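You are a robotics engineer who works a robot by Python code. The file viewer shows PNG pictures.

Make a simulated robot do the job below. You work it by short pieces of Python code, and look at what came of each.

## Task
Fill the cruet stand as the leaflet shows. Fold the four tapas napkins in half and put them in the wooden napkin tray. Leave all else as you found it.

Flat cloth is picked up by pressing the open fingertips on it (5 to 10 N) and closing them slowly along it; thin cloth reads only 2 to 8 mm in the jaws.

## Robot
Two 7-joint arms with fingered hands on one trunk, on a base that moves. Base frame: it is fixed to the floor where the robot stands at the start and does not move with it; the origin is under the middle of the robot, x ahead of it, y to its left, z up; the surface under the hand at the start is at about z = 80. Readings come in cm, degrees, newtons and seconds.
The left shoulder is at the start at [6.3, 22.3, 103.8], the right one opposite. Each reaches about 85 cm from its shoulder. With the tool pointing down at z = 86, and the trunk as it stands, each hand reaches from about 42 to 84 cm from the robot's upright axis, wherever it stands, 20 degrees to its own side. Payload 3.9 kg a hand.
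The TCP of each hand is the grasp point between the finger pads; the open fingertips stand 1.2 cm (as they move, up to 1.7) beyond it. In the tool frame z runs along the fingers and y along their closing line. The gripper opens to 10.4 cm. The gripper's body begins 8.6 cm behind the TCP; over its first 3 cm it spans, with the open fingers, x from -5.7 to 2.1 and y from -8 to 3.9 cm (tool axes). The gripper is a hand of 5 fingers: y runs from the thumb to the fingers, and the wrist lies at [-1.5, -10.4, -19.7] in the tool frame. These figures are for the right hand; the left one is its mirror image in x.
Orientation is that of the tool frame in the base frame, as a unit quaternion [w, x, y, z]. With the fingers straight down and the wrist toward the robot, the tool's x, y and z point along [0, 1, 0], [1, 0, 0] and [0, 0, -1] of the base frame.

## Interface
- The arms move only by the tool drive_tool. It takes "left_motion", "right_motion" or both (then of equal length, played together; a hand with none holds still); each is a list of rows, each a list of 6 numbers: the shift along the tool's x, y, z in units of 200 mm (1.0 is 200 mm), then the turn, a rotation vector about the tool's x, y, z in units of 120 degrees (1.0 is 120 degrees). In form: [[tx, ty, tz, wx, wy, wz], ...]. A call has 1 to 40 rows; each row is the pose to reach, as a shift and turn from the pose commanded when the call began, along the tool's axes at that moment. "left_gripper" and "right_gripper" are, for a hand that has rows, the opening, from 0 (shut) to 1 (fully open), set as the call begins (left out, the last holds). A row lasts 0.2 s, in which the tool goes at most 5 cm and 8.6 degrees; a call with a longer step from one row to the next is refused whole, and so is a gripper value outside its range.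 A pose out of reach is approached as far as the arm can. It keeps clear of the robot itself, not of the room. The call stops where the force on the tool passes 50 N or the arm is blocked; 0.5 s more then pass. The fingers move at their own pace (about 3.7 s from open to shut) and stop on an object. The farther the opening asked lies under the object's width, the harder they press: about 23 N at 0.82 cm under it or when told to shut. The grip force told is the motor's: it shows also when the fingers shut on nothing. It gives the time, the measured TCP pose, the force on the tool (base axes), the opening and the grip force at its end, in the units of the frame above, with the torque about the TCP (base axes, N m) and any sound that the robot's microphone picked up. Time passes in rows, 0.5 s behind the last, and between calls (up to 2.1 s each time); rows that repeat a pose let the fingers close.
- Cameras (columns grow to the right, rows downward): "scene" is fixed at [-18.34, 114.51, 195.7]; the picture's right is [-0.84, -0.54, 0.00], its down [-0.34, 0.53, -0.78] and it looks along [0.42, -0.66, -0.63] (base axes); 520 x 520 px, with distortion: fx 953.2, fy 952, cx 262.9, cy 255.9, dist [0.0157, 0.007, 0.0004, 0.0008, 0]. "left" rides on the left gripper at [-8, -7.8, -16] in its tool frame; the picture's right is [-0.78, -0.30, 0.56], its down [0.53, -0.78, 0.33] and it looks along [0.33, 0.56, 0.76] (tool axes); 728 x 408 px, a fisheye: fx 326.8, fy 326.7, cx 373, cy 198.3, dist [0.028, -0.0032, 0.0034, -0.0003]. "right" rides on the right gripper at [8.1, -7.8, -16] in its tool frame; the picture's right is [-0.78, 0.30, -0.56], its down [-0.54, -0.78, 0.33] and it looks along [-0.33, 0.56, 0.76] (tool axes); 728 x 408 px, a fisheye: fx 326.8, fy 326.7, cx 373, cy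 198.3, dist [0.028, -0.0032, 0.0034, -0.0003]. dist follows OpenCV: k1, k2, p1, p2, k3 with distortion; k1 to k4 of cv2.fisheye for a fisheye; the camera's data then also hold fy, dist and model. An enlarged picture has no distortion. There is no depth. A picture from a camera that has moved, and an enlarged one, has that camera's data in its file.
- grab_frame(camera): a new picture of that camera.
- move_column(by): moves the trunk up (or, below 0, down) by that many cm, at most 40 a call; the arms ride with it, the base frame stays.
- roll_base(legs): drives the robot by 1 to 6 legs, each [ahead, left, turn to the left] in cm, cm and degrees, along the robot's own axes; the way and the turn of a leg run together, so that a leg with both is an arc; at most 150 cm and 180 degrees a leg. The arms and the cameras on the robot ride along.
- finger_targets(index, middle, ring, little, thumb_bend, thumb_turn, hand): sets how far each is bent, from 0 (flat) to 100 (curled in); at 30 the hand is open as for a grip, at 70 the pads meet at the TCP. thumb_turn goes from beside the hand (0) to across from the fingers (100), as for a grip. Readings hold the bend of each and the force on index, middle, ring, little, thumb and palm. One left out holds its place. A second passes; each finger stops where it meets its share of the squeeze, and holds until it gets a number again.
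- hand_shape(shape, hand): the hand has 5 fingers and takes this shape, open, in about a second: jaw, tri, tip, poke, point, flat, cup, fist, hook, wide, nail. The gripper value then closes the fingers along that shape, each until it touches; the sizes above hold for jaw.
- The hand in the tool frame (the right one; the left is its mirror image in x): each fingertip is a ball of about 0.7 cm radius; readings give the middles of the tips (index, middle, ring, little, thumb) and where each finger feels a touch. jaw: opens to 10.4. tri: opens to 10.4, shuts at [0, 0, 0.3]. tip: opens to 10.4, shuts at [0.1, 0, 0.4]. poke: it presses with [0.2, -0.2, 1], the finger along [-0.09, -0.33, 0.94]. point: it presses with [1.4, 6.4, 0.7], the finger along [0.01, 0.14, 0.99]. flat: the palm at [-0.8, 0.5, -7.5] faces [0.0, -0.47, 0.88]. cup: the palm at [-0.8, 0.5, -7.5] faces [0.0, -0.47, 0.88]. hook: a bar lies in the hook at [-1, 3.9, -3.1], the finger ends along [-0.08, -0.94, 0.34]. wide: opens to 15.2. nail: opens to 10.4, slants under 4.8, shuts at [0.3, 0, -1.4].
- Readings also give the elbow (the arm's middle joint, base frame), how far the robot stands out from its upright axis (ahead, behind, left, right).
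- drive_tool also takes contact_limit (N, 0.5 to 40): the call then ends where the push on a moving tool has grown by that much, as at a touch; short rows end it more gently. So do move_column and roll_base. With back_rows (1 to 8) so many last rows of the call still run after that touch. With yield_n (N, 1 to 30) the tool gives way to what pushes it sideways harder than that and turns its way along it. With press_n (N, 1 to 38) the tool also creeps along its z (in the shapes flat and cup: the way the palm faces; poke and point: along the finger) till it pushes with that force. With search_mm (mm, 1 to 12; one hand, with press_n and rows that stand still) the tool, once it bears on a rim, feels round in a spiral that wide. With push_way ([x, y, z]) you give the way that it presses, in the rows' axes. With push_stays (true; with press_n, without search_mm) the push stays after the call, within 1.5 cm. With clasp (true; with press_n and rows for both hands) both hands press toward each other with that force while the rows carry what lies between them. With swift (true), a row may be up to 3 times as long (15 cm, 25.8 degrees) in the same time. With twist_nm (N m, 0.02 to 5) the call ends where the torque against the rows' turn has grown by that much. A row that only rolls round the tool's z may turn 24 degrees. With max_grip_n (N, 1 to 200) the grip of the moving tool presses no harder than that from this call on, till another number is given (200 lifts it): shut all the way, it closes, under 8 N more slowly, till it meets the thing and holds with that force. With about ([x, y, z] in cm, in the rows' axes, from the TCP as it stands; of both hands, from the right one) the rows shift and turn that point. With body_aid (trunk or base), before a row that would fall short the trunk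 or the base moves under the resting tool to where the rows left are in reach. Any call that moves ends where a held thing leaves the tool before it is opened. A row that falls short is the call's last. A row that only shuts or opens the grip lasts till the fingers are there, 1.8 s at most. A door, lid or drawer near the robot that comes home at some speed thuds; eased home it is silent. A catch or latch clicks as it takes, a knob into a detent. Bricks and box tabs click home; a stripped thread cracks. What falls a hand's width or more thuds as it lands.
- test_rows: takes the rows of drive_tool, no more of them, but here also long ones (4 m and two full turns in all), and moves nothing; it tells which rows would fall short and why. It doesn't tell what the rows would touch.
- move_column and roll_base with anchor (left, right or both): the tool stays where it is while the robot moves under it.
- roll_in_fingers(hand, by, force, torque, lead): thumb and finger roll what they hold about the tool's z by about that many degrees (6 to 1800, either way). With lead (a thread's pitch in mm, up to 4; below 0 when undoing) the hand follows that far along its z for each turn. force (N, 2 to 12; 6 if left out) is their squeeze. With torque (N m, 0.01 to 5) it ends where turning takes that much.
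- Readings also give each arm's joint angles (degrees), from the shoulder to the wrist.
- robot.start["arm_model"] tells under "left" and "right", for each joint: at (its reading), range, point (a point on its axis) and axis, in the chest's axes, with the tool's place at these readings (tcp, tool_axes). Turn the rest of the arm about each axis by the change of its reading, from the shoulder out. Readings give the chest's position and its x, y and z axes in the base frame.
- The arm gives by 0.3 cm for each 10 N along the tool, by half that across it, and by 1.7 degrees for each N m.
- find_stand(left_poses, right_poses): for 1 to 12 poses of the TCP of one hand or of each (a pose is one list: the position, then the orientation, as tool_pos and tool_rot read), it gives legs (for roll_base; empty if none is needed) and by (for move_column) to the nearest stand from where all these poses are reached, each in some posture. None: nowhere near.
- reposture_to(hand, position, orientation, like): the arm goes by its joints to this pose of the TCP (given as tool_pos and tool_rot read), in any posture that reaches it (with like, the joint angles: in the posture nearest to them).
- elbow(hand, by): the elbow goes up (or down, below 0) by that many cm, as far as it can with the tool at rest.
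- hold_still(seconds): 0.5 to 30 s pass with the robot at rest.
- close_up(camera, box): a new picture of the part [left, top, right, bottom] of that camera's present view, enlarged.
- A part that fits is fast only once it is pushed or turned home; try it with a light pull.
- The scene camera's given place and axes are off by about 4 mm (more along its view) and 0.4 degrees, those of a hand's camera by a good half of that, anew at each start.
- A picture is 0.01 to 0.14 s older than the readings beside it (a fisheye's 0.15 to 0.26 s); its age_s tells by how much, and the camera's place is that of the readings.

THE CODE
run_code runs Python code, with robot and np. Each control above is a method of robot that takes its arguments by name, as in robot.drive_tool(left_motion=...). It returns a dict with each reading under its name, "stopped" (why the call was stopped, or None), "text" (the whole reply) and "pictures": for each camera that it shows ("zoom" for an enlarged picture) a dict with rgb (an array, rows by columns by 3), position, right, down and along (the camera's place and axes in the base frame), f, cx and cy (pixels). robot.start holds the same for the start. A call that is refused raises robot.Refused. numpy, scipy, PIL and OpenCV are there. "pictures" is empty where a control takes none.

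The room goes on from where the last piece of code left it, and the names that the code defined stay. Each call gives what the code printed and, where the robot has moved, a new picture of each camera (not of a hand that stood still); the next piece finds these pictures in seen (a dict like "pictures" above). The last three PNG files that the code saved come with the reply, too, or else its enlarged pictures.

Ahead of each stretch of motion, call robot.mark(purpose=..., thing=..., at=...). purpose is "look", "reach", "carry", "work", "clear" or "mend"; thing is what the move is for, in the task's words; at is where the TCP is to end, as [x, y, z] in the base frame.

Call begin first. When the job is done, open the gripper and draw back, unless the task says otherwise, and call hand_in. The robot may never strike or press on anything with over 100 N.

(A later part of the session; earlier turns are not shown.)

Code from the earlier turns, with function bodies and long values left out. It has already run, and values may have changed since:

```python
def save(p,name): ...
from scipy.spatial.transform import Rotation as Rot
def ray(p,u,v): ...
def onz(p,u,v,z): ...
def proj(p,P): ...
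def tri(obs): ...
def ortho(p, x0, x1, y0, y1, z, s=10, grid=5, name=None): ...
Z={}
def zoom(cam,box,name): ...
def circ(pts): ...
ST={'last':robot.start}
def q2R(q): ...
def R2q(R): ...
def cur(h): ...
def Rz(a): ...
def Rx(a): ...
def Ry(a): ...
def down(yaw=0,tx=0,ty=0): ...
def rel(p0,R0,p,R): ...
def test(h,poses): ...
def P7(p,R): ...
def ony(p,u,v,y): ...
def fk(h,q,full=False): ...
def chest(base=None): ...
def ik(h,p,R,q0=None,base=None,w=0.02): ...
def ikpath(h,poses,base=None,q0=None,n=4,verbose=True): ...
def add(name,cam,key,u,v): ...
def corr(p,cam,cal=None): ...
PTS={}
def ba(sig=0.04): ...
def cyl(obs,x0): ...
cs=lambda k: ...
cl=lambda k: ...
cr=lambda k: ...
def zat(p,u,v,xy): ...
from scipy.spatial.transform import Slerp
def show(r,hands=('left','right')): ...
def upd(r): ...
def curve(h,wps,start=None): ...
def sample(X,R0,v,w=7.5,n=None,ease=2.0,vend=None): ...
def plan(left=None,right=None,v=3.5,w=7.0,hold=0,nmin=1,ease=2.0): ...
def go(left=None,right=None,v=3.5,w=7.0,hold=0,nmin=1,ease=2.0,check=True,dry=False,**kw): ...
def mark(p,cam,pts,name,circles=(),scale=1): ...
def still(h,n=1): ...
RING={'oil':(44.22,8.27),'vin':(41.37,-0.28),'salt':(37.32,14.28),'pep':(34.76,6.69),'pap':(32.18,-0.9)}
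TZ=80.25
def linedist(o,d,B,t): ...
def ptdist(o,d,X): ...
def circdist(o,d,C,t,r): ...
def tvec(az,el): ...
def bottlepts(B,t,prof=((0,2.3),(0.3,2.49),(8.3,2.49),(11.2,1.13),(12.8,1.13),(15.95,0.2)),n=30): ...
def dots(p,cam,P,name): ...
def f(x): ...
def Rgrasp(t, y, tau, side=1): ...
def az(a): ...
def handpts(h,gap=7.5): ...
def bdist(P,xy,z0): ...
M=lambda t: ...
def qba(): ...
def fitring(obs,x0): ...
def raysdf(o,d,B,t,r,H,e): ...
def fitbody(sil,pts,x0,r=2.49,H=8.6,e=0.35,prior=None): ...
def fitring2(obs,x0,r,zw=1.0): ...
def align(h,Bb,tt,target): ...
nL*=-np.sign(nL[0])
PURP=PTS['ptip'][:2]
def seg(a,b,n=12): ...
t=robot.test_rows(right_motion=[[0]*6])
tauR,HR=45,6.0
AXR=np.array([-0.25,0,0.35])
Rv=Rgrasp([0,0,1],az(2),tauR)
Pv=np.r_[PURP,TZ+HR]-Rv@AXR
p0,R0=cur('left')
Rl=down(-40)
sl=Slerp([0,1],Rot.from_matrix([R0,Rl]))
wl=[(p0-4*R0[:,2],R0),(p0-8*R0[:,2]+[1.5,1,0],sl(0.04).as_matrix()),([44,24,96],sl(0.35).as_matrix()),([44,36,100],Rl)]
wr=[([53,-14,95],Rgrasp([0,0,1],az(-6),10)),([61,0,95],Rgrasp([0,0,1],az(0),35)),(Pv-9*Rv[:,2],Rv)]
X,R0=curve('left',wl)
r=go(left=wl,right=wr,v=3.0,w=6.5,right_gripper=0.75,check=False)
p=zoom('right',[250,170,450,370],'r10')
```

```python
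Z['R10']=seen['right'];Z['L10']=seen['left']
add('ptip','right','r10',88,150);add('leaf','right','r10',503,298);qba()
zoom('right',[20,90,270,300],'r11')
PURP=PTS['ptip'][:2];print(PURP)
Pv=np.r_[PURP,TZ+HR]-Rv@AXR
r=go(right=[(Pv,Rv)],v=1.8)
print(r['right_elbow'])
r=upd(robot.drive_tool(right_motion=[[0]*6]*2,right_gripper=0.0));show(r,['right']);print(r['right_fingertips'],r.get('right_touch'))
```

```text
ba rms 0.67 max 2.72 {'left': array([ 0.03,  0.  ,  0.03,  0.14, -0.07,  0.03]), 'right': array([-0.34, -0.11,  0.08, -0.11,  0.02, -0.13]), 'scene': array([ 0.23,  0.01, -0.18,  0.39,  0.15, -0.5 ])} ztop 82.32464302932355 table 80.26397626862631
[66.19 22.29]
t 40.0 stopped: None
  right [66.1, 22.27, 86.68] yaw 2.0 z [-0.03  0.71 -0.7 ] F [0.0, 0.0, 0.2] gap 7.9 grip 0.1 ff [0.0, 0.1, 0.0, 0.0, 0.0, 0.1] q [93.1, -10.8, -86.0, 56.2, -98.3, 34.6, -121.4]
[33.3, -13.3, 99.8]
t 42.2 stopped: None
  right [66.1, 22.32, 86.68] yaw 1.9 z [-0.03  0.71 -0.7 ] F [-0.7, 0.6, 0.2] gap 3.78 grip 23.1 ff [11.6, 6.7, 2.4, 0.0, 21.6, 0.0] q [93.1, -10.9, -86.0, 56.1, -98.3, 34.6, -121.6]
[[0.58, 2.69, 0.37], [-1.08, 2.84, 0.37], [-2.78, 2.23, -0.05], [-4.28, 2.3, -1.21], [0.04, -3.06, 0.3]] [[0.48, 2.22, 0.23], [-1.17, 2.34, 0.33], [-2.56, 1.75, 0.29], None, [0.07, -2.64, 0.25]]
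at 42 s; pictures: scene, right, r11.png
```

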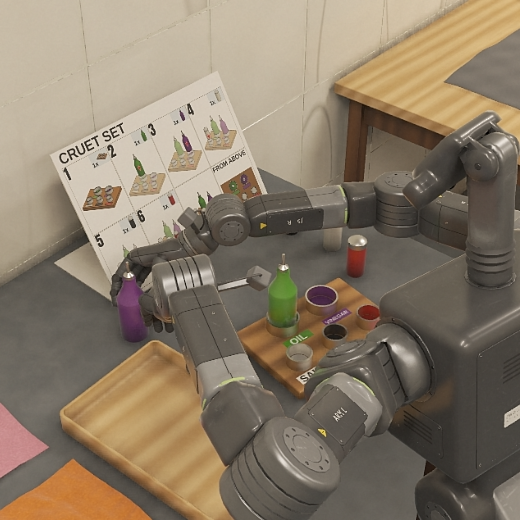

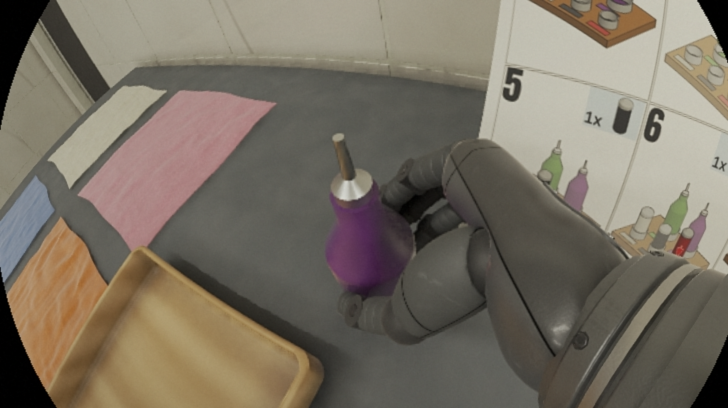

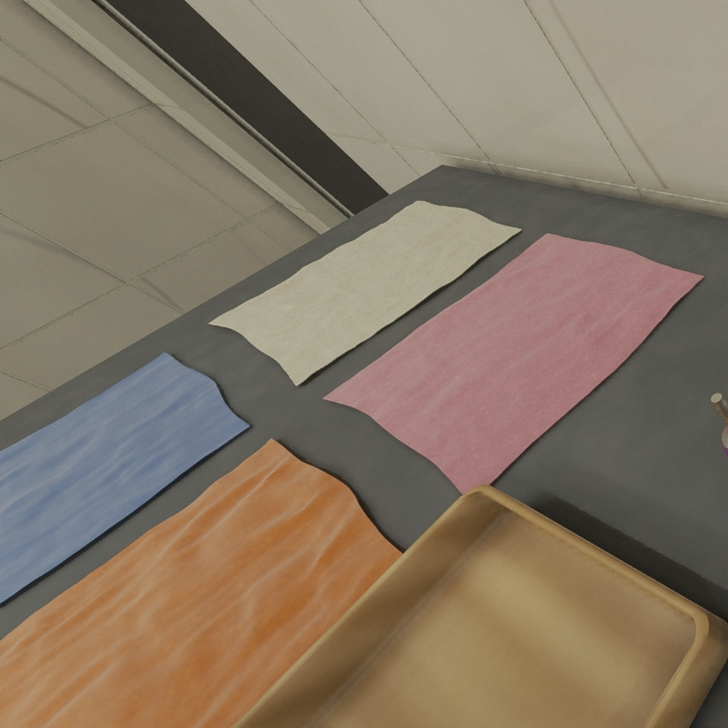

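```python
p0,R0=cur('right');BT=R0.T@(np.r_[PURP+[-0.05,0],TZ]-p0)
Rv2=Rz(-10)@R0;tgt=np.array([41.15,-0.12,85.4]);Pv2=tgt-Rv2@BT
robot.mark(purpose='carry',thing='vinegar bottle',at=[float(a) for a in Pv2-[0,0,3]])
r=go(right=[(p0+[-0.2,-0.5,2.5],R0),([63,15,92],R0),([55,3,92.8],Rz(-4)@R0),([46,-1.2,92.8],Rz(-9)@R0),(Pv2,Rv2)],v=2.8,hold=1)
print(r['right_elbow'],r['right_fingertips'],r.get('right_touch'))
p=zoom('left',[520,-20,640,80],'l12') if False else zoom('left',[530,0,630,70],'l12')
p=zoom('scene',[285,225,365,320],'s12')
p=zoom('right',[280,120,460,380],'r12')
```

```text
t 46.1 stopped: None
  right [41.14, -0.28, 91.85] yaw -7.6 z [ 0.1   0.7  -0.71] F [0.2, 0.2, -2.7] gap 3.75 grip 22.8 ff [11.3, 7.4, 3.6, 0.0, 22.5, 0.0] q [97.7, 50.3, -84.3, 134.5, -120.6, 45.6, -81.8]
[13.0, -39.7, 102.7] [[0.58, 2.69, 0.37], [-1.08, 2.84, 0.37], [-2.6, 2.2, 0.08], [-4.28, 2.3, -1.21], [0.06, -3.06, 0.32]] [[0.51, 2.2, 0.27], [-1.12, 2.34, 0.43], [-2.52, 1.78, 0.25], None, [0.03, -2.63, 0.28]]
at 46 s; pictures: scene, right, l12.png, s12.png, r12.png
```

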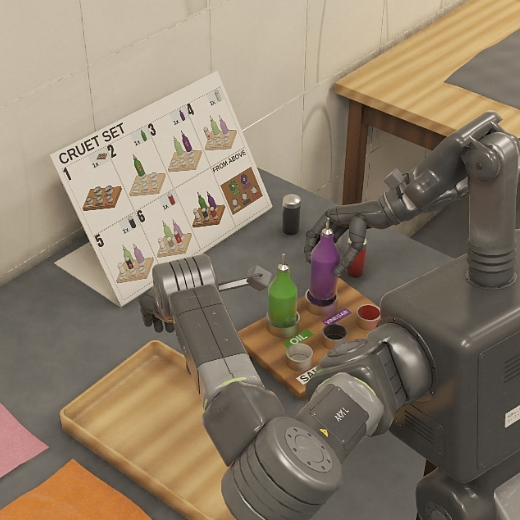

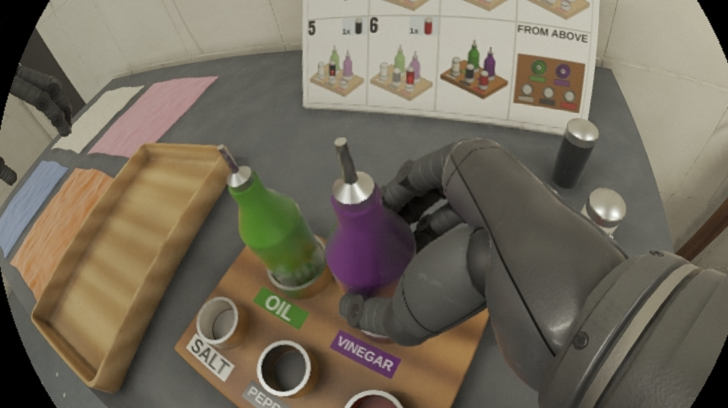

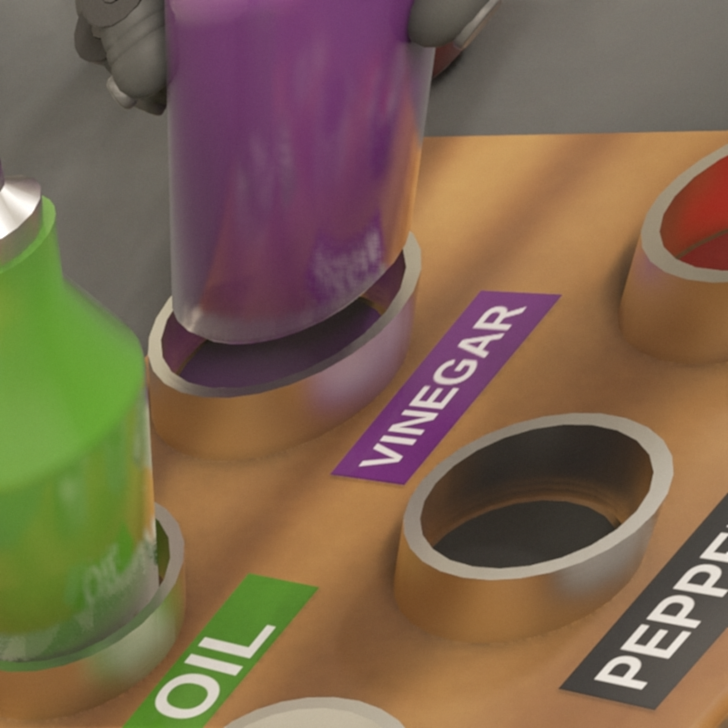

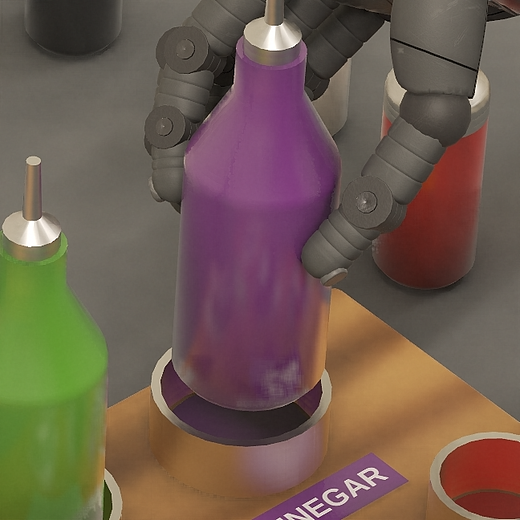

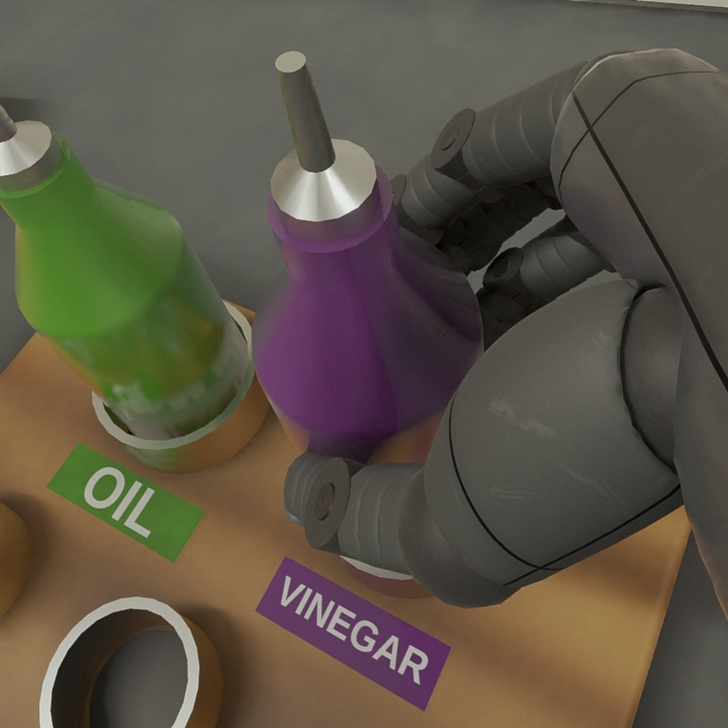

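```python
for n,uv in {'vinFL':(330,474),'vinNL':(405,485),'vinFR':(481,290),'vinNR':(561,294),'oilFR':(247,574),'oilNR':(318,587),'pepFL':(559,688),'pepNL':(652,710)}.items(): add(n,'left','l12',*uv)
for n,uv in {'vinFL':(286,556),'vinNL':(255,610),'vinFR':(451,649),'vinNR':(425,711),'oilFL':(79,443),'oilNL':(47,487),'oilFR':(205,513),'oilNR':(175,561)}.items(): add(n,'right','r12',*uv)
qba()
rim=[(cl('l12'),u,v) for u,v in [(149,350),(160,315),(155,372),(215,399),(290,385),(360,343),(410,298),(422,258)]]+[(cs('s12'),u,v) for u,v in [(151,385),(160,360),(163,415),(200,437),(250,446),(300,434),(329,410),(332,385)]]
RG,res=fitring2(rim,[41.15,-0.15,84.55],2.96,1);print(RG,res)
sil=[(cl('l12'),u,v) for u,v in [(167,60),(169,180),(172,300),(190,333),(240,345),(300,332),(360,298),(405,245),(418,170),(430,80)]]+[(cs('s12'),u,v) for u,v in [(180,220),(175,300),(172,355),(190,393),(250,411),(300,397),(325,368),(330,300)]]
Bb,tt,res=fitbody(sil,[(cr('r12'),290,62,15.95),(cr('r12'),317,163,13.8),(cs('s12'),274,21,13.8)],[41.1,-0.1,85.4,0,0]);print(Bb,tt,res)
```

```text
ba rms 0.67 max 3.11 {'left': array([ 0.05, -0.03,  0.11,  0.17,  0.06,  0.16]), 'right': array([-0.37, -0.07,  0.09, -0.16,  0.17, -0.12]), 'scene': array([ 0.28,  0.07, -0.01,  0.4 ,  0.15, -0.47])} ztop 82.2670504679303 table 80.21134177695433
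[41.08 -0.11 84.55] [-0.04 -0.07 -0.02  0.03  0.01 -0.11  0.   -0.02  0.02 -0.03  0.05 -0.02
 -0.   -0.02  0.03 -0.03 -0.  ]
[40.96 -0.18 85.39] [ 0.   -0.03  1.  ] [-0.05 -0.03 -0.02 -0.04 -0.01  0.01 -0.    0.    0.    0.    0.02  0.01
 -0.01  0.07 -0.   -0.08  0.01 -0.03 -0.   -0.01 -0.01 -0.01  0.03 -0.
  0.02 -0.01  0.02]
at 46 s; pictures: none, as the robot has not moved
```

```python
p0,R0=cur('right');BT=R0.T@(Bb-p0);TT=R0.T@tt
p1,R1=align('right',Bb,tt,[RG[0],RG[1],84.8])
r=go(right=[(p1,R1),(p1+[0,0,-1],R1),(p1+[0,0,-2.75],R1)],v=0.45,w=1.5,ease=1,check=False,contact_limit=5)
p0,R0=cur('right');print(p0+R0@BT,R0@TT)
p=zoom('scene',[285,225,365,320],'s12')
```

```text
t 48.6 stopped: stopped in row 9 (right hand): the force on the tool changed by as much as was asked; the commanded pose now lies on the row's line, as far along as the tool got
  right [41.25, 0.04, 88.87] yaw -7.6 z [ 0.09  0.69 -0.72] F [-0.1, 0.3, -1.9] gap 3.72 grip 23.0 ff [11.5, 7.6, 1.9, 0.0, 22.1, 0.1] q [93.5, 49.0, -85.8, 134.4, -127.1, 45.9, -80.8]
[41.05  0.01 82.41] [ 0.   -0.01  1.  ]
at 49 s; pictures: scene, right, s12.png
```

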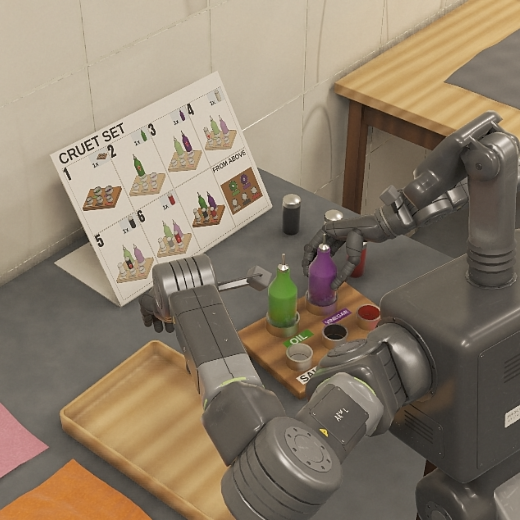

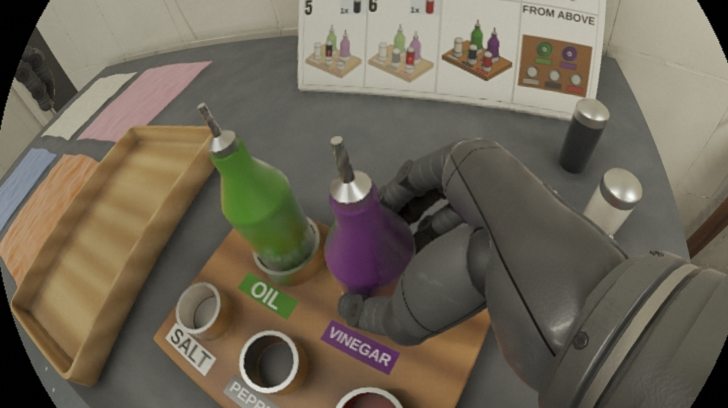

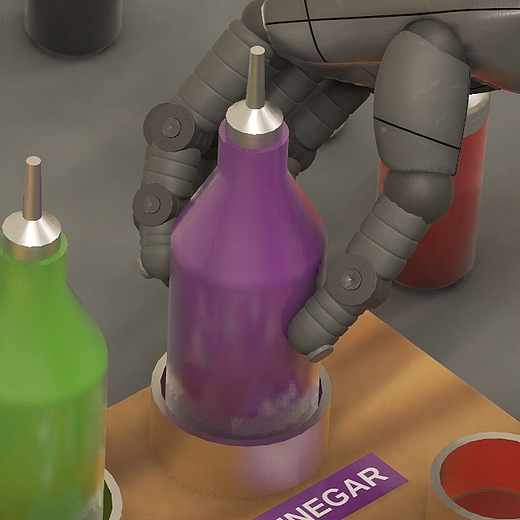

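```python
print('salt',cyl([(cs('e'),255,220),(cs('e'),251,300),(cs('e'),337,220),(cs('e'),331,305),(cr('h4'),405,310),(cr('h4'),450,289),(cr('h4'),425,399),(cr('h4'),480,388),(cr('h2'),270,504),(cr('h2'),320,496),(cr('h2'),265,647)],[49,-18,1.7]))
print('pap',cyl([(cs('e'),356,330),(cs('e'),349,415),(cs('e'),440,330),(cs('e'),431,420),(cr('f'),516,420),(cr('f'),533,478),(cr('f'),568,368),(cr('f'),590,402),(cr('h4'),250,488),(cr('h4'),175,605)],[42,-14,1.7]))
print('pep',cyl([(cs('e'),75,170),(cs('e'),74,235),(cs('e'),151,200),(cr('h4'),455,121),(cr('h4'),500,81),(cr('h4'),505,181),(cr('h4'),550,149),(cr('h2'),255,197),(cr('h2'),310,156),(cr('h2'),330,283)],[58.5,-18.8,1.7]))
pr=[(cl('l12'),u,v) for u,v in [(403,530),(425,482),(490,436),(590,412),(650,428),(673,470),(650,520),(590,558),(490,580),(425,565)]]
print(fitring2(pr,[34.5,6.8,84.55],2.24,3))
def hand2(h,gap):
    g=gap/2+0.7;S=[]
    for x,dz,dy in ((0.6,0,-0.2),(-1.1,0,0),(-2.8,-0.4,0),(-4.3,-1.6,-0.3)):
        J=np.array([(x,g,0.4+dz),(x,g+1.1+dy,-1.2+dz*.8),(x,min(g+1.6,6.5)+dy,-3.2+dz*.5),(x,3.0,-7.2)])
        for a,b in zip(J[:-1],J[1:]): S+=[(*q,0.85) for q in seg(a,b,4)]
    J=np.array([(0,-g,0.3),(0.4,-g-1.0,-2),(0.8,min(-g-1.2,-4),-5),(0.6,-3.5,-8)])
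    for a,b,rr in zip(J[:-1],J[1:],(0.9,1.1,1.6)): S+=[(*q,rr) for q in seg(a,b,4)]
    for x in (-4.3,-1.8,0.7):
        for y,z in ((2.3,-8),(0,-9),(-2.5,-10.2),(-4,-11.5),(-2,-12)): S.append((x,y,z,1.6))
    S+=[(-1.5,-5.5,-13.2,4),(-1.5,-8,-16.5,4),(-1.5,-10.4,-19.7,5),(8.1,-7.8,-16.5,2.6),(4,-8,-16.5,1)]
    S=np.array(S,float)
    if h=='left':S[:,0]*=-1
    return S
def objd(P,r,xy,z0,kind):
    h=P[:,2]-z0;rho=np.linalg.norm(P[:,:2]-xy,axis=1)
    hs=np.linspace(0,16 if kind=='b' else 8.2,33);rs=np.interp(hs,[0,8.3,11.2,13,14,16],[2.49,2.49,1.13,1.1,.3,.3]) if kind=='b' else np.full(33,1.78)
    return (np.hypot(np.maximum(rho[:,None]-rs,0),h[:,None]-hs).min(1)-r).min()
WORLD={'oil':((44,8.45),82.4,'b'),'vin':((41.05,-0.05),82.4,'b'),'salt':((49.1,-18.6),TZ,'s'),'pap':((41.45,-14),TZ,'s'),'pep':((58.7,-18.8),TZ,'s')}
def clear(h,wp,gap,held=None,skip=(),start=None,n=25):
    X,R0=curve(h,wp,start);S=hand2(h,gap)
    if held is not None: S=np.r_[S,[(-0.25,0,z,1.8) for z in np.linspace(-0.5,held-1.2,5)]]
    out={}
    for p,R in sample(X,R0,3,7,n):
        P=S[:,:3]@R.T+p
        for k,o in WORLD.items():
            if k in skip: continue
            d=objd(P,S[:,3],*o)
            if k not in out or d<out[k][0]: out[k]=(round(float(d),1),np.round(p,0))
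    return out
p0,R0=cur('right');Rs=down(10)
SALT=np.array([49.1,-18.6]);ts=SALT+0.25*Rs[:2,0]
w1=[(p0-3.5*R0[:,2],R0),(p0-7.5*R0[:,2]+[1,-1,0],Rgrasp([0,0,1],az(-5),38)),([46,-13.5,95],Rgrasp([0,0,1],az(4),14)),([*ts,91],Rs),([*ts,86.3],Rs)]
print(clear('right',w1,6.3))
w2=[([*ts,90],Rs),([45,-17,95.3],down(14)),([36,-11,95.5],down(22)),([31.8,-2,94.5],down(30)),([32.8,7.5,93.5],down(42)),([36,13.8,92.5],down(50)),([36.95,14.55,91.4],down(50)),([36.95,14.55,88.4],down(50))]
print(clear('right',w2,3.5,6,('salt',),start=(np.r_[ts,86.3],Rs)))
print(test('right',w1+w2))
```

```text
salt (array([ 49.13, -18.76,   1.82]), array([ 0.09,  0.05, -0.06, -0.05, -0.06, -0.05,  0.05,  0.04, -0.05,
        0.02,  0.02]))
pap (array([ 41.45, -13.91,   1.77]), array([ 0.04,  0.05,  0.02,  0.  , -0.05, -0.  ,  0.03, -0.03, -0.08,
        0.03]))
pep (array([ 58.89, -19.06,   1.8 ]), array([ 0.  , -0.03, -0.04,  0.01,  0.01,  0.07, -0.03, -0.05,  0.05,
        0.01]))
(array([34.45,  6.9 , 84.55]), array([ 0.02, -0.05, -0.04,  0.04,  0.01, -0.02,  0.01, -0.03, -0.02,
        0.03, -0.  ]))
{'oil': (5.2, array([41., -0., 89.])), 'vin': (0.3, array([41., -0., 89.])), 'salt': (1.2, array([ 49., -18.,  86.])), 'pap': (2.6, array([ 49., -18.,  86.])), 'pep': (1.6, array([ 49., -18.,  86.]))}
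{'oil': (2.3, array([37., 15., 89.])), 'vin': (2.3, array([32.,  3., 94.])), 'pap': (0.4, array([ 42., -16.,  95.])), 'pep': (3.1, array([ 49., -18.,  87.]))}
every row is in reach
right fingertips at the last pose, as now bent (base frame): [[38.3, 16.9, 87.9], [39.7, 16.0, 87.9], [40.6, 14.4, 88.3], [41.7, 13.6, 89.5], [35.1, 12.2, 88.0]]
at 49 s; pictures: scene
```

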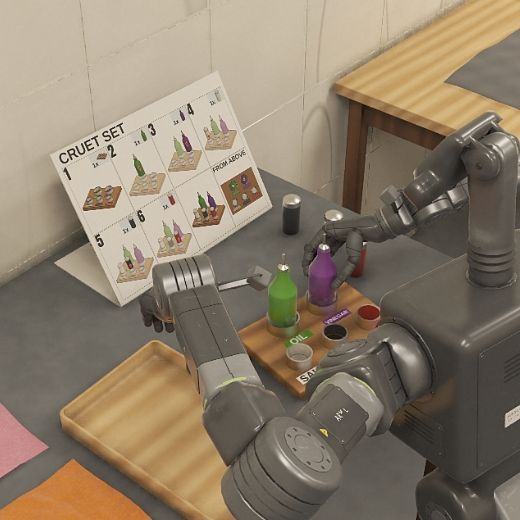

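```python
SALT=np.array([49.12,-18.72]);ts=SALT+0.25*Rs[:2,0]
robot.mark(purpose='clear',thing='vinegar bottle',at=[float(a) for a in p0-7.5*R0[:,2]])
r=upd(robot.drive_tool(right_motion=[[0]*6],right_gripper=0.66));show(r,['right'])
p0,R0=cur('right')
w1=[(p0-3.5*R0[:,2],R0),(p0-7.5*R0[:,2]+[1,-1,0],Rgrasp([0,0,1],az(-5),38)),([46,-13.5,95],Rgrasp([0,0,1],az(4),14)),([*ts,91],Rs),([*ts,86.3],Rs)]
robot.mark(purpose='reach',thing='salt shaker',at=[*map(float,ts),86.3])
r=go(right=w1,v=2.5,w=6,ease=3,right_gripper=0.6)
p=zoom('right',[270,190,450,370],'r13');dots(p,'right',bottlepts(np.r_[SALT,TZ],np.array([0,0,1.]),prof=((0.2,1.78),(6.4,1.78))),'r13.png')
```

```text
t 50.6 stopped: None
  right [41.28, 0.02, 88.83] yaw -7.6 z [ 0.1   0.69 -0.72] F [-0.1, 0.3, 0.4] gap 6.91 grip 0.1 ff [0.0, 0.0, 0.0, 0.1, 0.0, 0.0] q [93.4, 49.0, -85.9, 134.2, -127.1, 45.8, -80.9]
t 54.2 stopped: None
  right [49.04, -18.59, 86.34] yaw 9.5 z [-0. -0. -1.] F [-0.1, 0.2, 0.2] gap 6.32 grip 0.1 ff [0.0, 0.1, 0.1, 0.0, 0.1, 0.0] q [106.8, 47.9, -93.5, 108.5, -105.9, 58.2, -145.1]
at 54 s; pictures: scene, right, r13.png
```

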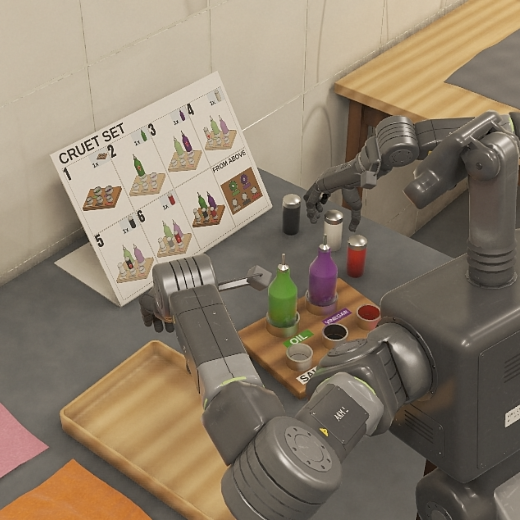

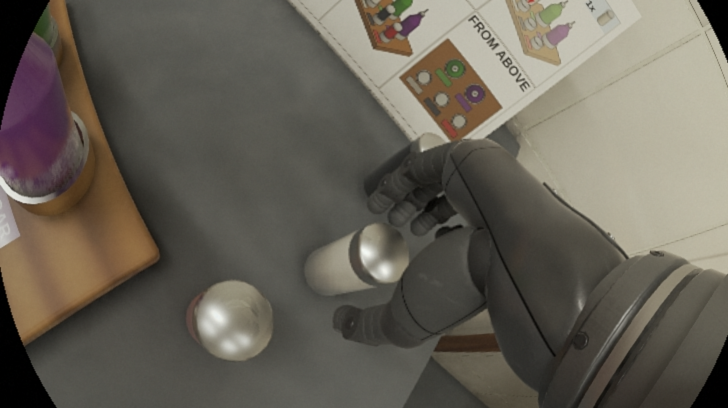

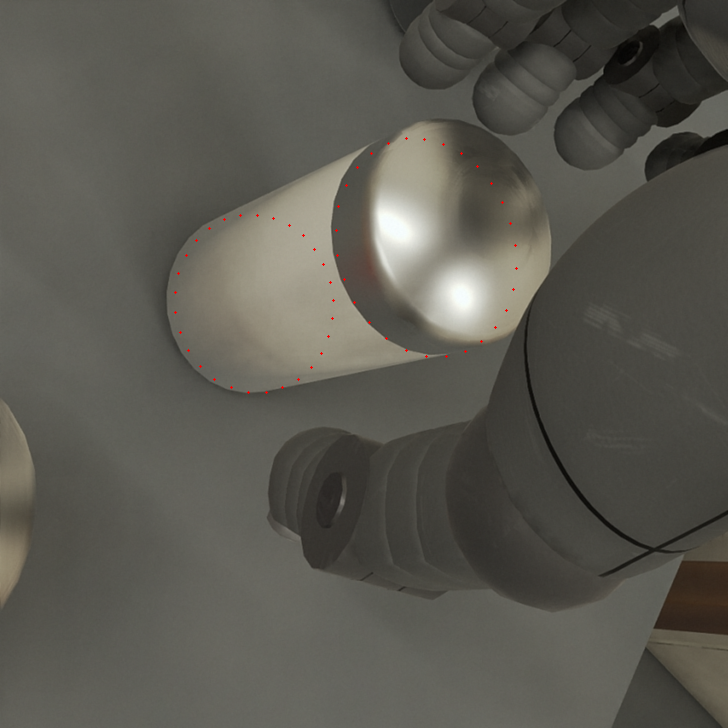

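```python
r=upd(robot.drive_tool(right_motion=[[0]*6]*2,right_gripper=0.0));show(r,['right']);print(r['right_fingertips'],r.get('right_touch'))
def heldaxis(r):
    T=np.array(r['right_fingertips'])[[0,1,4],:2];c,rr,_=circ(np.c_[T,np.zeros(3)]);return c,rr
print(heldaxis(r))
p=zoom('right',[270,190,450,370],'r13');dots(p,'right',bottlepts(np.r_[SALT,TZ],np.array([0,0,1.]),prof=((0.2,1.78),(6.4,1.78))),'r13.png')
```

```text
t 56.6 stopped: None
  right [49.07, -18.57, 86.33] yaw 9.5 z [-0. -0. -1.] F [-0.3, 0.2, 0.5] gap 2.64 grip 19.1 ff [10.7, 5.2, 0.0, 0.1, 17.0, 0.0] q [106.8, 47.9, -93.5, 108.4, -105.9, 58.2, -145.1]
[[0.71, 1.99, 0.5], [-1.1, 2.0, 0.41], [-2.75, 1.33, 0.04], [-4.32, 3.87, -1.18], [0.03, -2.39, 0.3]] [[0.6, 1.68, 0.48], [-0.87, 1.48, 0.4], None, None, [0.05, -1.86, 0.29]]
(array([-0.21, -0.11]), np.float64(2.291772097421135))
at 57 s; pictures: scene, right, r13.png
```

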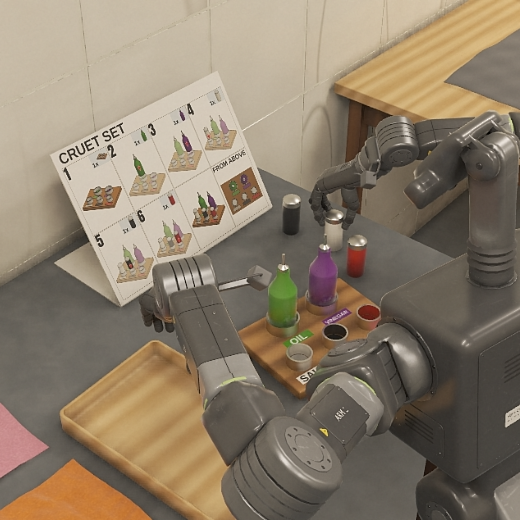

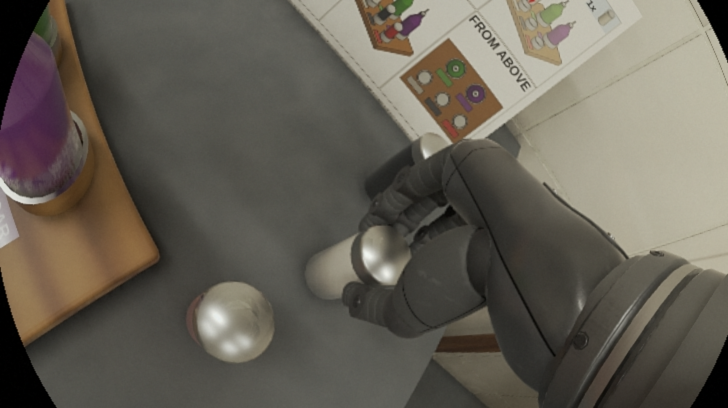

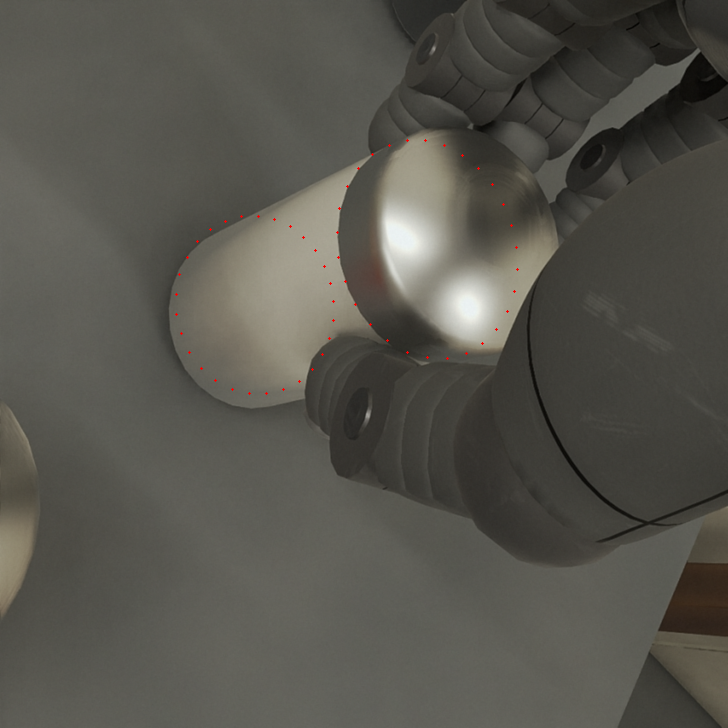

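```python
RING.update({'salt':(37.0,14.48),'pep':(34.45,6.9),'pap':(31.9,-0.7)})
p0,R0=cur('right');BT=np.array([-0.21,-0.2,p0[2]-TZ])
Rt=down(50);Pt=np.r_[RING['salt'],85.3]-Rt@BT
w2=[(p0+[0,0,4],R0),([45,-17,96.3],down(14)),([36,-11,96.3],down(22)),([31,-2,95],down(30)),([32.2,7.5,93.7],down(42)),(Pt+[-0.9,-0.7,1.1],Rt),(Pt,Rt)]
print(clear('right',w2,5.5,6,('salt',)))
robot.mark(purpose='carry',thing='salt shaker',at=[float(a) for a in Pt-[0,0,2.9]])
r=go(right=w2,v=2.8,w=6,hold=1)
print(r['right_elbow'],r['right_fingertips'],r.get('right_touch'))
p=zoom('left',[560,60,630,145],'l14')
p=zoom('scene',[270,310,330,375],'s14')
p=zoom('right',[270,200,420,350],'r14')
```

```text
{'oil': (3.1, array([33., 10., 93.])), 'vin': (2.4, array([31.,  1., 95.])), 'pap': (1.2, array([ 41., -15.,  96.])), 'pep': (2.2, array([ 49., -19.,  87.]))}
t 61.2 stopped: None
  right [36.8, 14.75, 91.39] yaw 50.2 z [ 0.  0. -1.] F [0.2, 0.2, -0.8] gap 2.42 grip 22.9 ff [14.6, 7.4, 0.0, 0.0, 21.2, 0.0] q [115.6, 10.7, -87.3, 121.4, -100.6, 59.2, -133.3]
[28.7, -24.6, 112.3] [[0.47, 2.02, 0.48], [-1.18, 1.89, 0.34], [-2.75, 1.33, 0.04], [-4.18, 3.46, -1.17], [-0.04, -2.3, 0.32]] [[0.36, 1.56, 0.39], [-1.04, 1.47, 0.44], None, None, [0.05, -1.81, 0.34]]
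at 61 s; pictures: scene, right, l14.png, s14.png, r14.png
```

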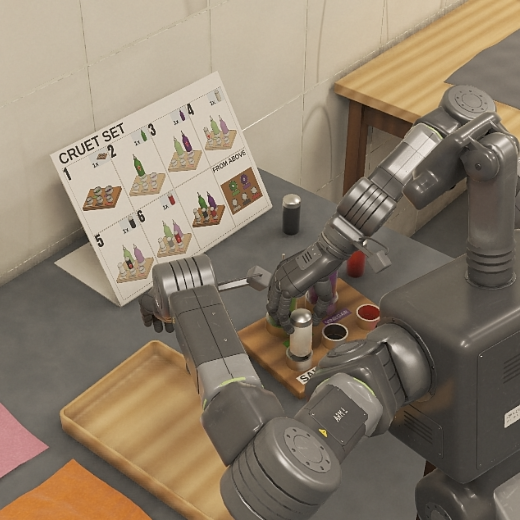

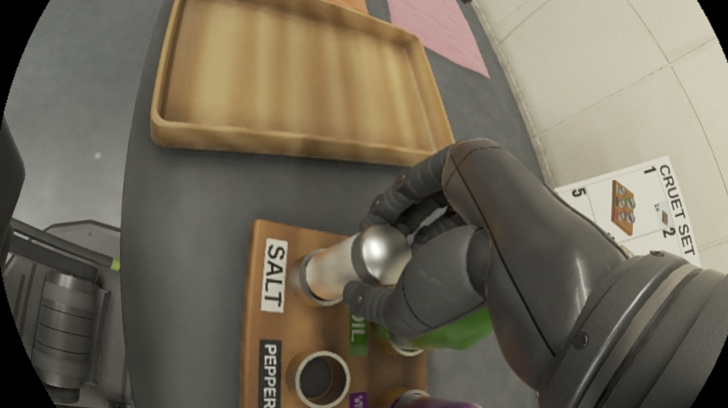

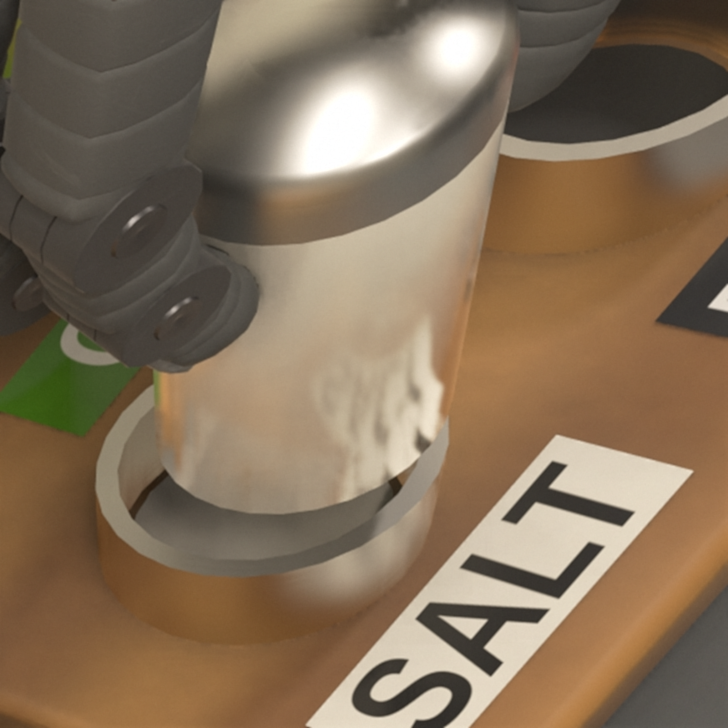

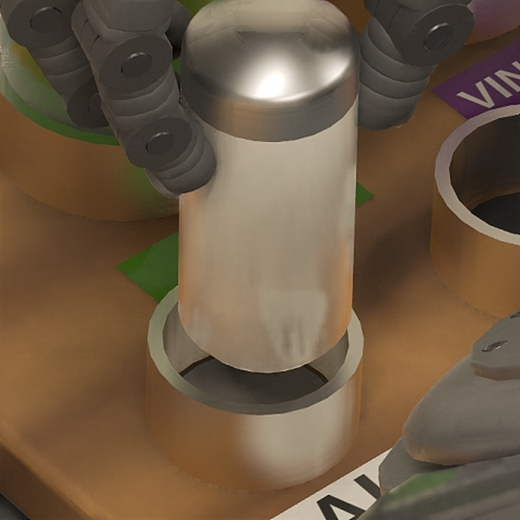

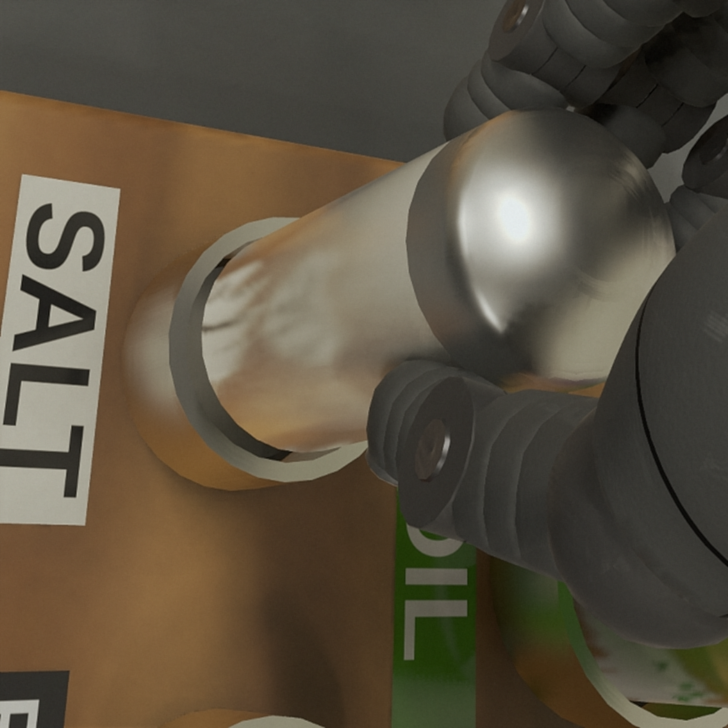

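```python
def reg(p,pts,C,r):
    x,res=fitring2([(p,u,v) for u,v in pts],[*C,84.55],r,30)
    q=dict(p);q['position']=np.array(p['position'])+np.r_[np.array(C)-x[:2],0];print(' ring',x,np.abs(res).max());return q
C=RING['salt']
pl=reg(cl('l14'),[(95,490),(110,428),(150,387),(108,530),(170,568),(240,576),(320,559),(400,517),(447,455)],C,2.24)
ps=reg(cs('s14'),[(147,335),(158,303),(160,372),(205,405),(260,415),(320,402),(357,370),(363,338)],C,2.24)
pr=reg(cr('r14'),[(169,345),(182,281),(220,237),(275,217),(180,400),(215,449),(283,482),(340,470)],C,2.24)
sil=[(pl,u,v) for u,v in [(155,385),(162,455),(200,497),(270,515),(350,501),(415,462),(447,415),(475,280),(500,140)]]+[(ps,u,v) for u,v in [(180,220),(178,300),(188,337),(220,363),(265,373),(320,359),(348,325),(355,220),(358,110)]]+[(pr,u,v) for u,v in [(420,155),(300,219),(240,252),(207,298),(203,350),(225,405),(275,449),(340,447)]]
Bb,tt,res=fitbody(sil,[],[*C,85.3,0,0],r=1.78,H=7.5,e=0.3);print(Bb,tt,res)
```

```text
ring [37.   14.4  84.55] 0.05
 ring [37.   14.48 84.55] 0.03
 ring [37.09 14.48 84.55] 0.03
[36.65 14.5  85.41] [0.01 0.04 1.  ] [-0.08 -0.1  -0.11 -0.06 -0.01  0.04  0.07  0.09  0.08  0.1   0.13  0.12
  0.07  0.02 -0.03 -0.11 -0.08 -0.07 -0.05 -0.03  0.    0.03  0.01 -0.01
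  0.06  0.04]
at 61 s; pictures: none, as the robot has not moved
```

```python
for nm,sel in (('L+R',[q for q in sil if q[0] is not ps]),('S+R',[q for q in sil if q[0] is not pl]),('L+S',[q for q in sil if q[0] is not pr])):
    print(nm,fitbody(sel,[],[*C,85.3,0,0],r=1.78,H=7.5,e=0.3))
p0,R0=cur('right');c,_=heldaxis(ST['last']);print('by fingers',p0+R0@np.r_[c,0.4])
p=zoom('scene',[270,310,330,375],'s14b')
p=zoom('left',[560,60,630,145],'l14b')
```

```text
L+R (array([36.57, 14.48, 85.52]), array([0.01, 0.03, 1.  ]), array([ 0.01, -0.01, -0.01,  0.01,  0.02,  0.02, -0.  ,  0.01, -0.  ,
        0.  , -0.01, -0.  ,  0.01, -0.02, -0.05,  0.02,  0.01]))
S+R (array([36.75, 14.49, 85.27]), array([0.01, 0.03, 1.  ]), array([ 0.02,  0.05,  0.02, -0.02, -0.04, -0.04, -0.05,  0.  ,  0.01,
        0.01,  0.01,  0.03,  0.07,  0.04,  0.01,  0.07,  0.04]))
L+S (array([36.61, 14.63, 85.67]), array([-0.01,  0.09,  1.  ]), array([-0.07, -0.09, -0.12, -0.09, -0.05,  0.01,  0.03,  0.02, -0.03,
        0.03,  0.1 ,  0.12,  0.08,  0.04,  0.02, -0.06, -0.02,  0.03]))
by fingers [36.89 14.56 90.99]
at 61 s; pictures: s14b.png, l14b.png
```

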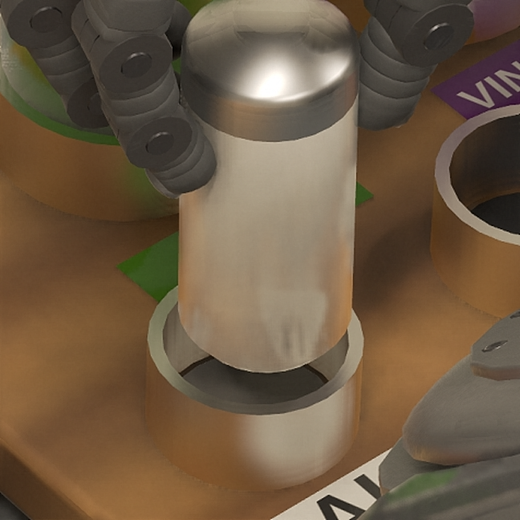

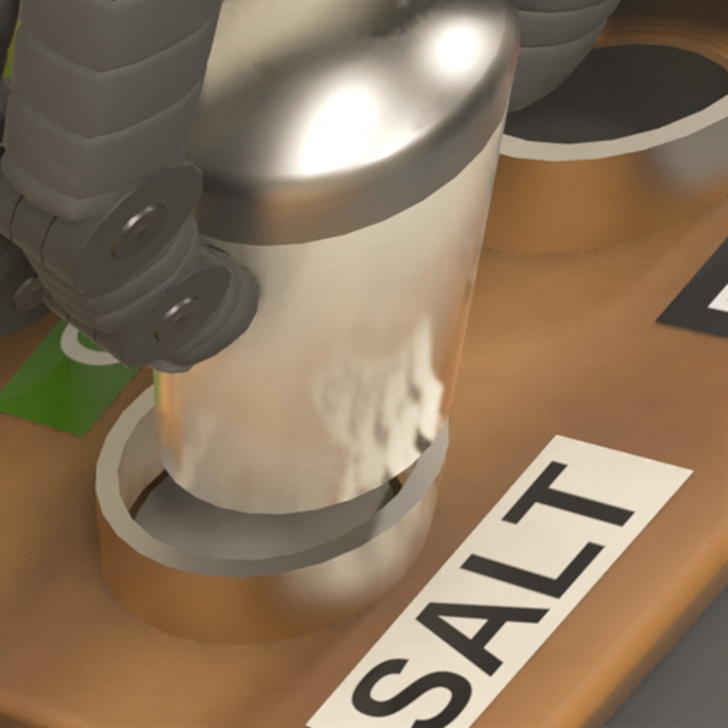

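```python
Bb=np.array([36.67,14.49,85.4]);tt=np.array([0.012,0.03,1]);tt/=np.linalg.norm(tt)
p0,R0=cur('right');BT=R0.T@(Bb-p0);TT=R0.T@tt;print(BT,TT)
p1,R1=align('right',Bb,tt,[*C,84.85])
r=go(right=[(p1,R1),(p1+[0,0,-1],R1),(p1+[0,0,-2.8],R1)],v=0.45,w=1.5,ease=1,check=False,contact_limit=4)
p0,R0=cur('right');print(p0+R0@BT,R0@TT)
p=zoom('scene',[260,290,350,380],'s14')
```

```text
[-0.07 -0.28  5.99] [ 0.01  0.03 -1.  ]
t 63.7 stopped: stopped in row 9 (right hand): the force on the tool changed by as much as was asked; the commanded pose now lies on the row's line, as far along as the tool got
  right [37.02, 14.56, 88.51] yaw 50.2 z [ 0.01  0.03 -1.  ] F [0.3, 0.6, 0.6] gap 2.39 grip 23.2 ff [14.1, 7.8, 0.0, 0.0, 21.0, 0.0] q [112.5, 11.7, -90.9, 123.3, -107.6, 56.1, -130.8]
[36.96 14.47 82.51] [-0.  0.  1.]
at 64 s; pictures: scene, right, s14.png
```

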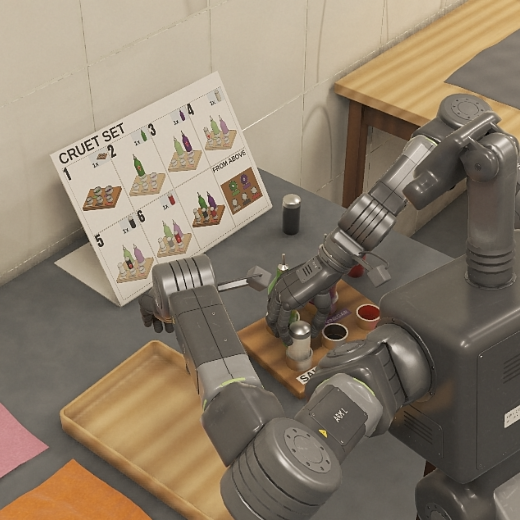

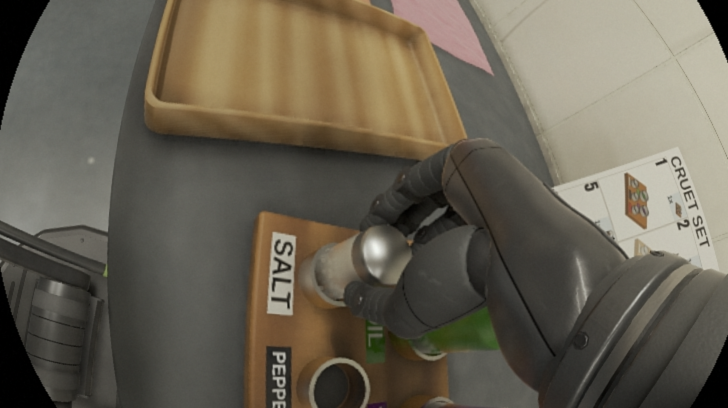

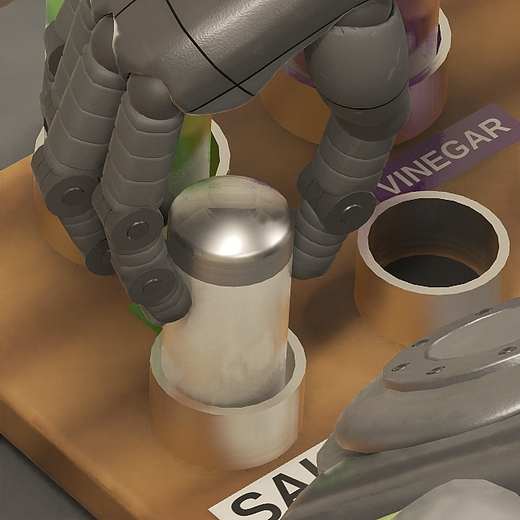

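```python
WORLD['salt']=((37.0,14.48),82.45,'s')
robot.mark(purpose='clear',thing='salt shaker',at=[36.5,14,93.5])
r=upd(robot.drive_tool(right_motion=[[0]*6],right_gripper=0.5));show(r,['right'])
p0,R0=cur('right');PEP=np.array([58.87,-19.02]);Rs=down(-5);ts=PEP+0.2*Rs[:2,0]
w1=[(p0+[-0.1,0,3.5],R0),([33.5,9.5,95.5],down(44)),([31,0,97],down(31)),([35,-10,97],down(20)),([49,-17.5,95],down(5)),([*ts,91],Rs),([*ts,86.3],Rs)]
print(clear('right',w1,5.8,n=40))
robot.mark(purpose='reach',thing='pepper shaker',at=[*map(float,ts),86.3])
r=go(right=w1,v=3.0,w=6,ease=3,right_gripper=0.56)
p=zoom('right',[270,190,450,370],'r13');dots(p,'right',bottlepts(np.r_[PEP,TZ],np.array([0,0,1.]),prof=((0.2,1.78),(6.4,1.78))),'r13.png')
```

```text
t 65.4 stopped: None
  right [37.03, 14.56, 88.51] yaw 50.2 z [ 0.01  0.03 -1.  ] F [0.1, 0.3, 0.2] gap 5.27 grip 0.0 ff [0.0, 0.1, 0.1, 0.1, 0.0, 0.0] q [112.4, 11.7, -90.9, 123.3, -107.6, 56.1, -130.8]
{'oil': (2.8, array([35., 11., 95.])), 'vin': (3.0, array([31.,  2., 97.])), 'salt': (0.8, array([37., 15., 89.])), 'pap': (6.1, array([ 46., -17.,  96.])), 'pep': (0.7, array([ 59., -19.,  88.]))}
t 71.6 stopped: None
  right [58.9, -18.82, 86.25] yaw -4.9 z [ 0.  0. -1.] F [0.2, 0.5, 0.3] gap 5.74 grip 0.1 ff [0.0, 0.0, 0.1, 0.0, 0.0, 0.0] q [106.1, 32.0, -94.2, 87.0, -110.3, 60.6, -135.2]
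at 72 s; pictures: scene, right, r13.png
```

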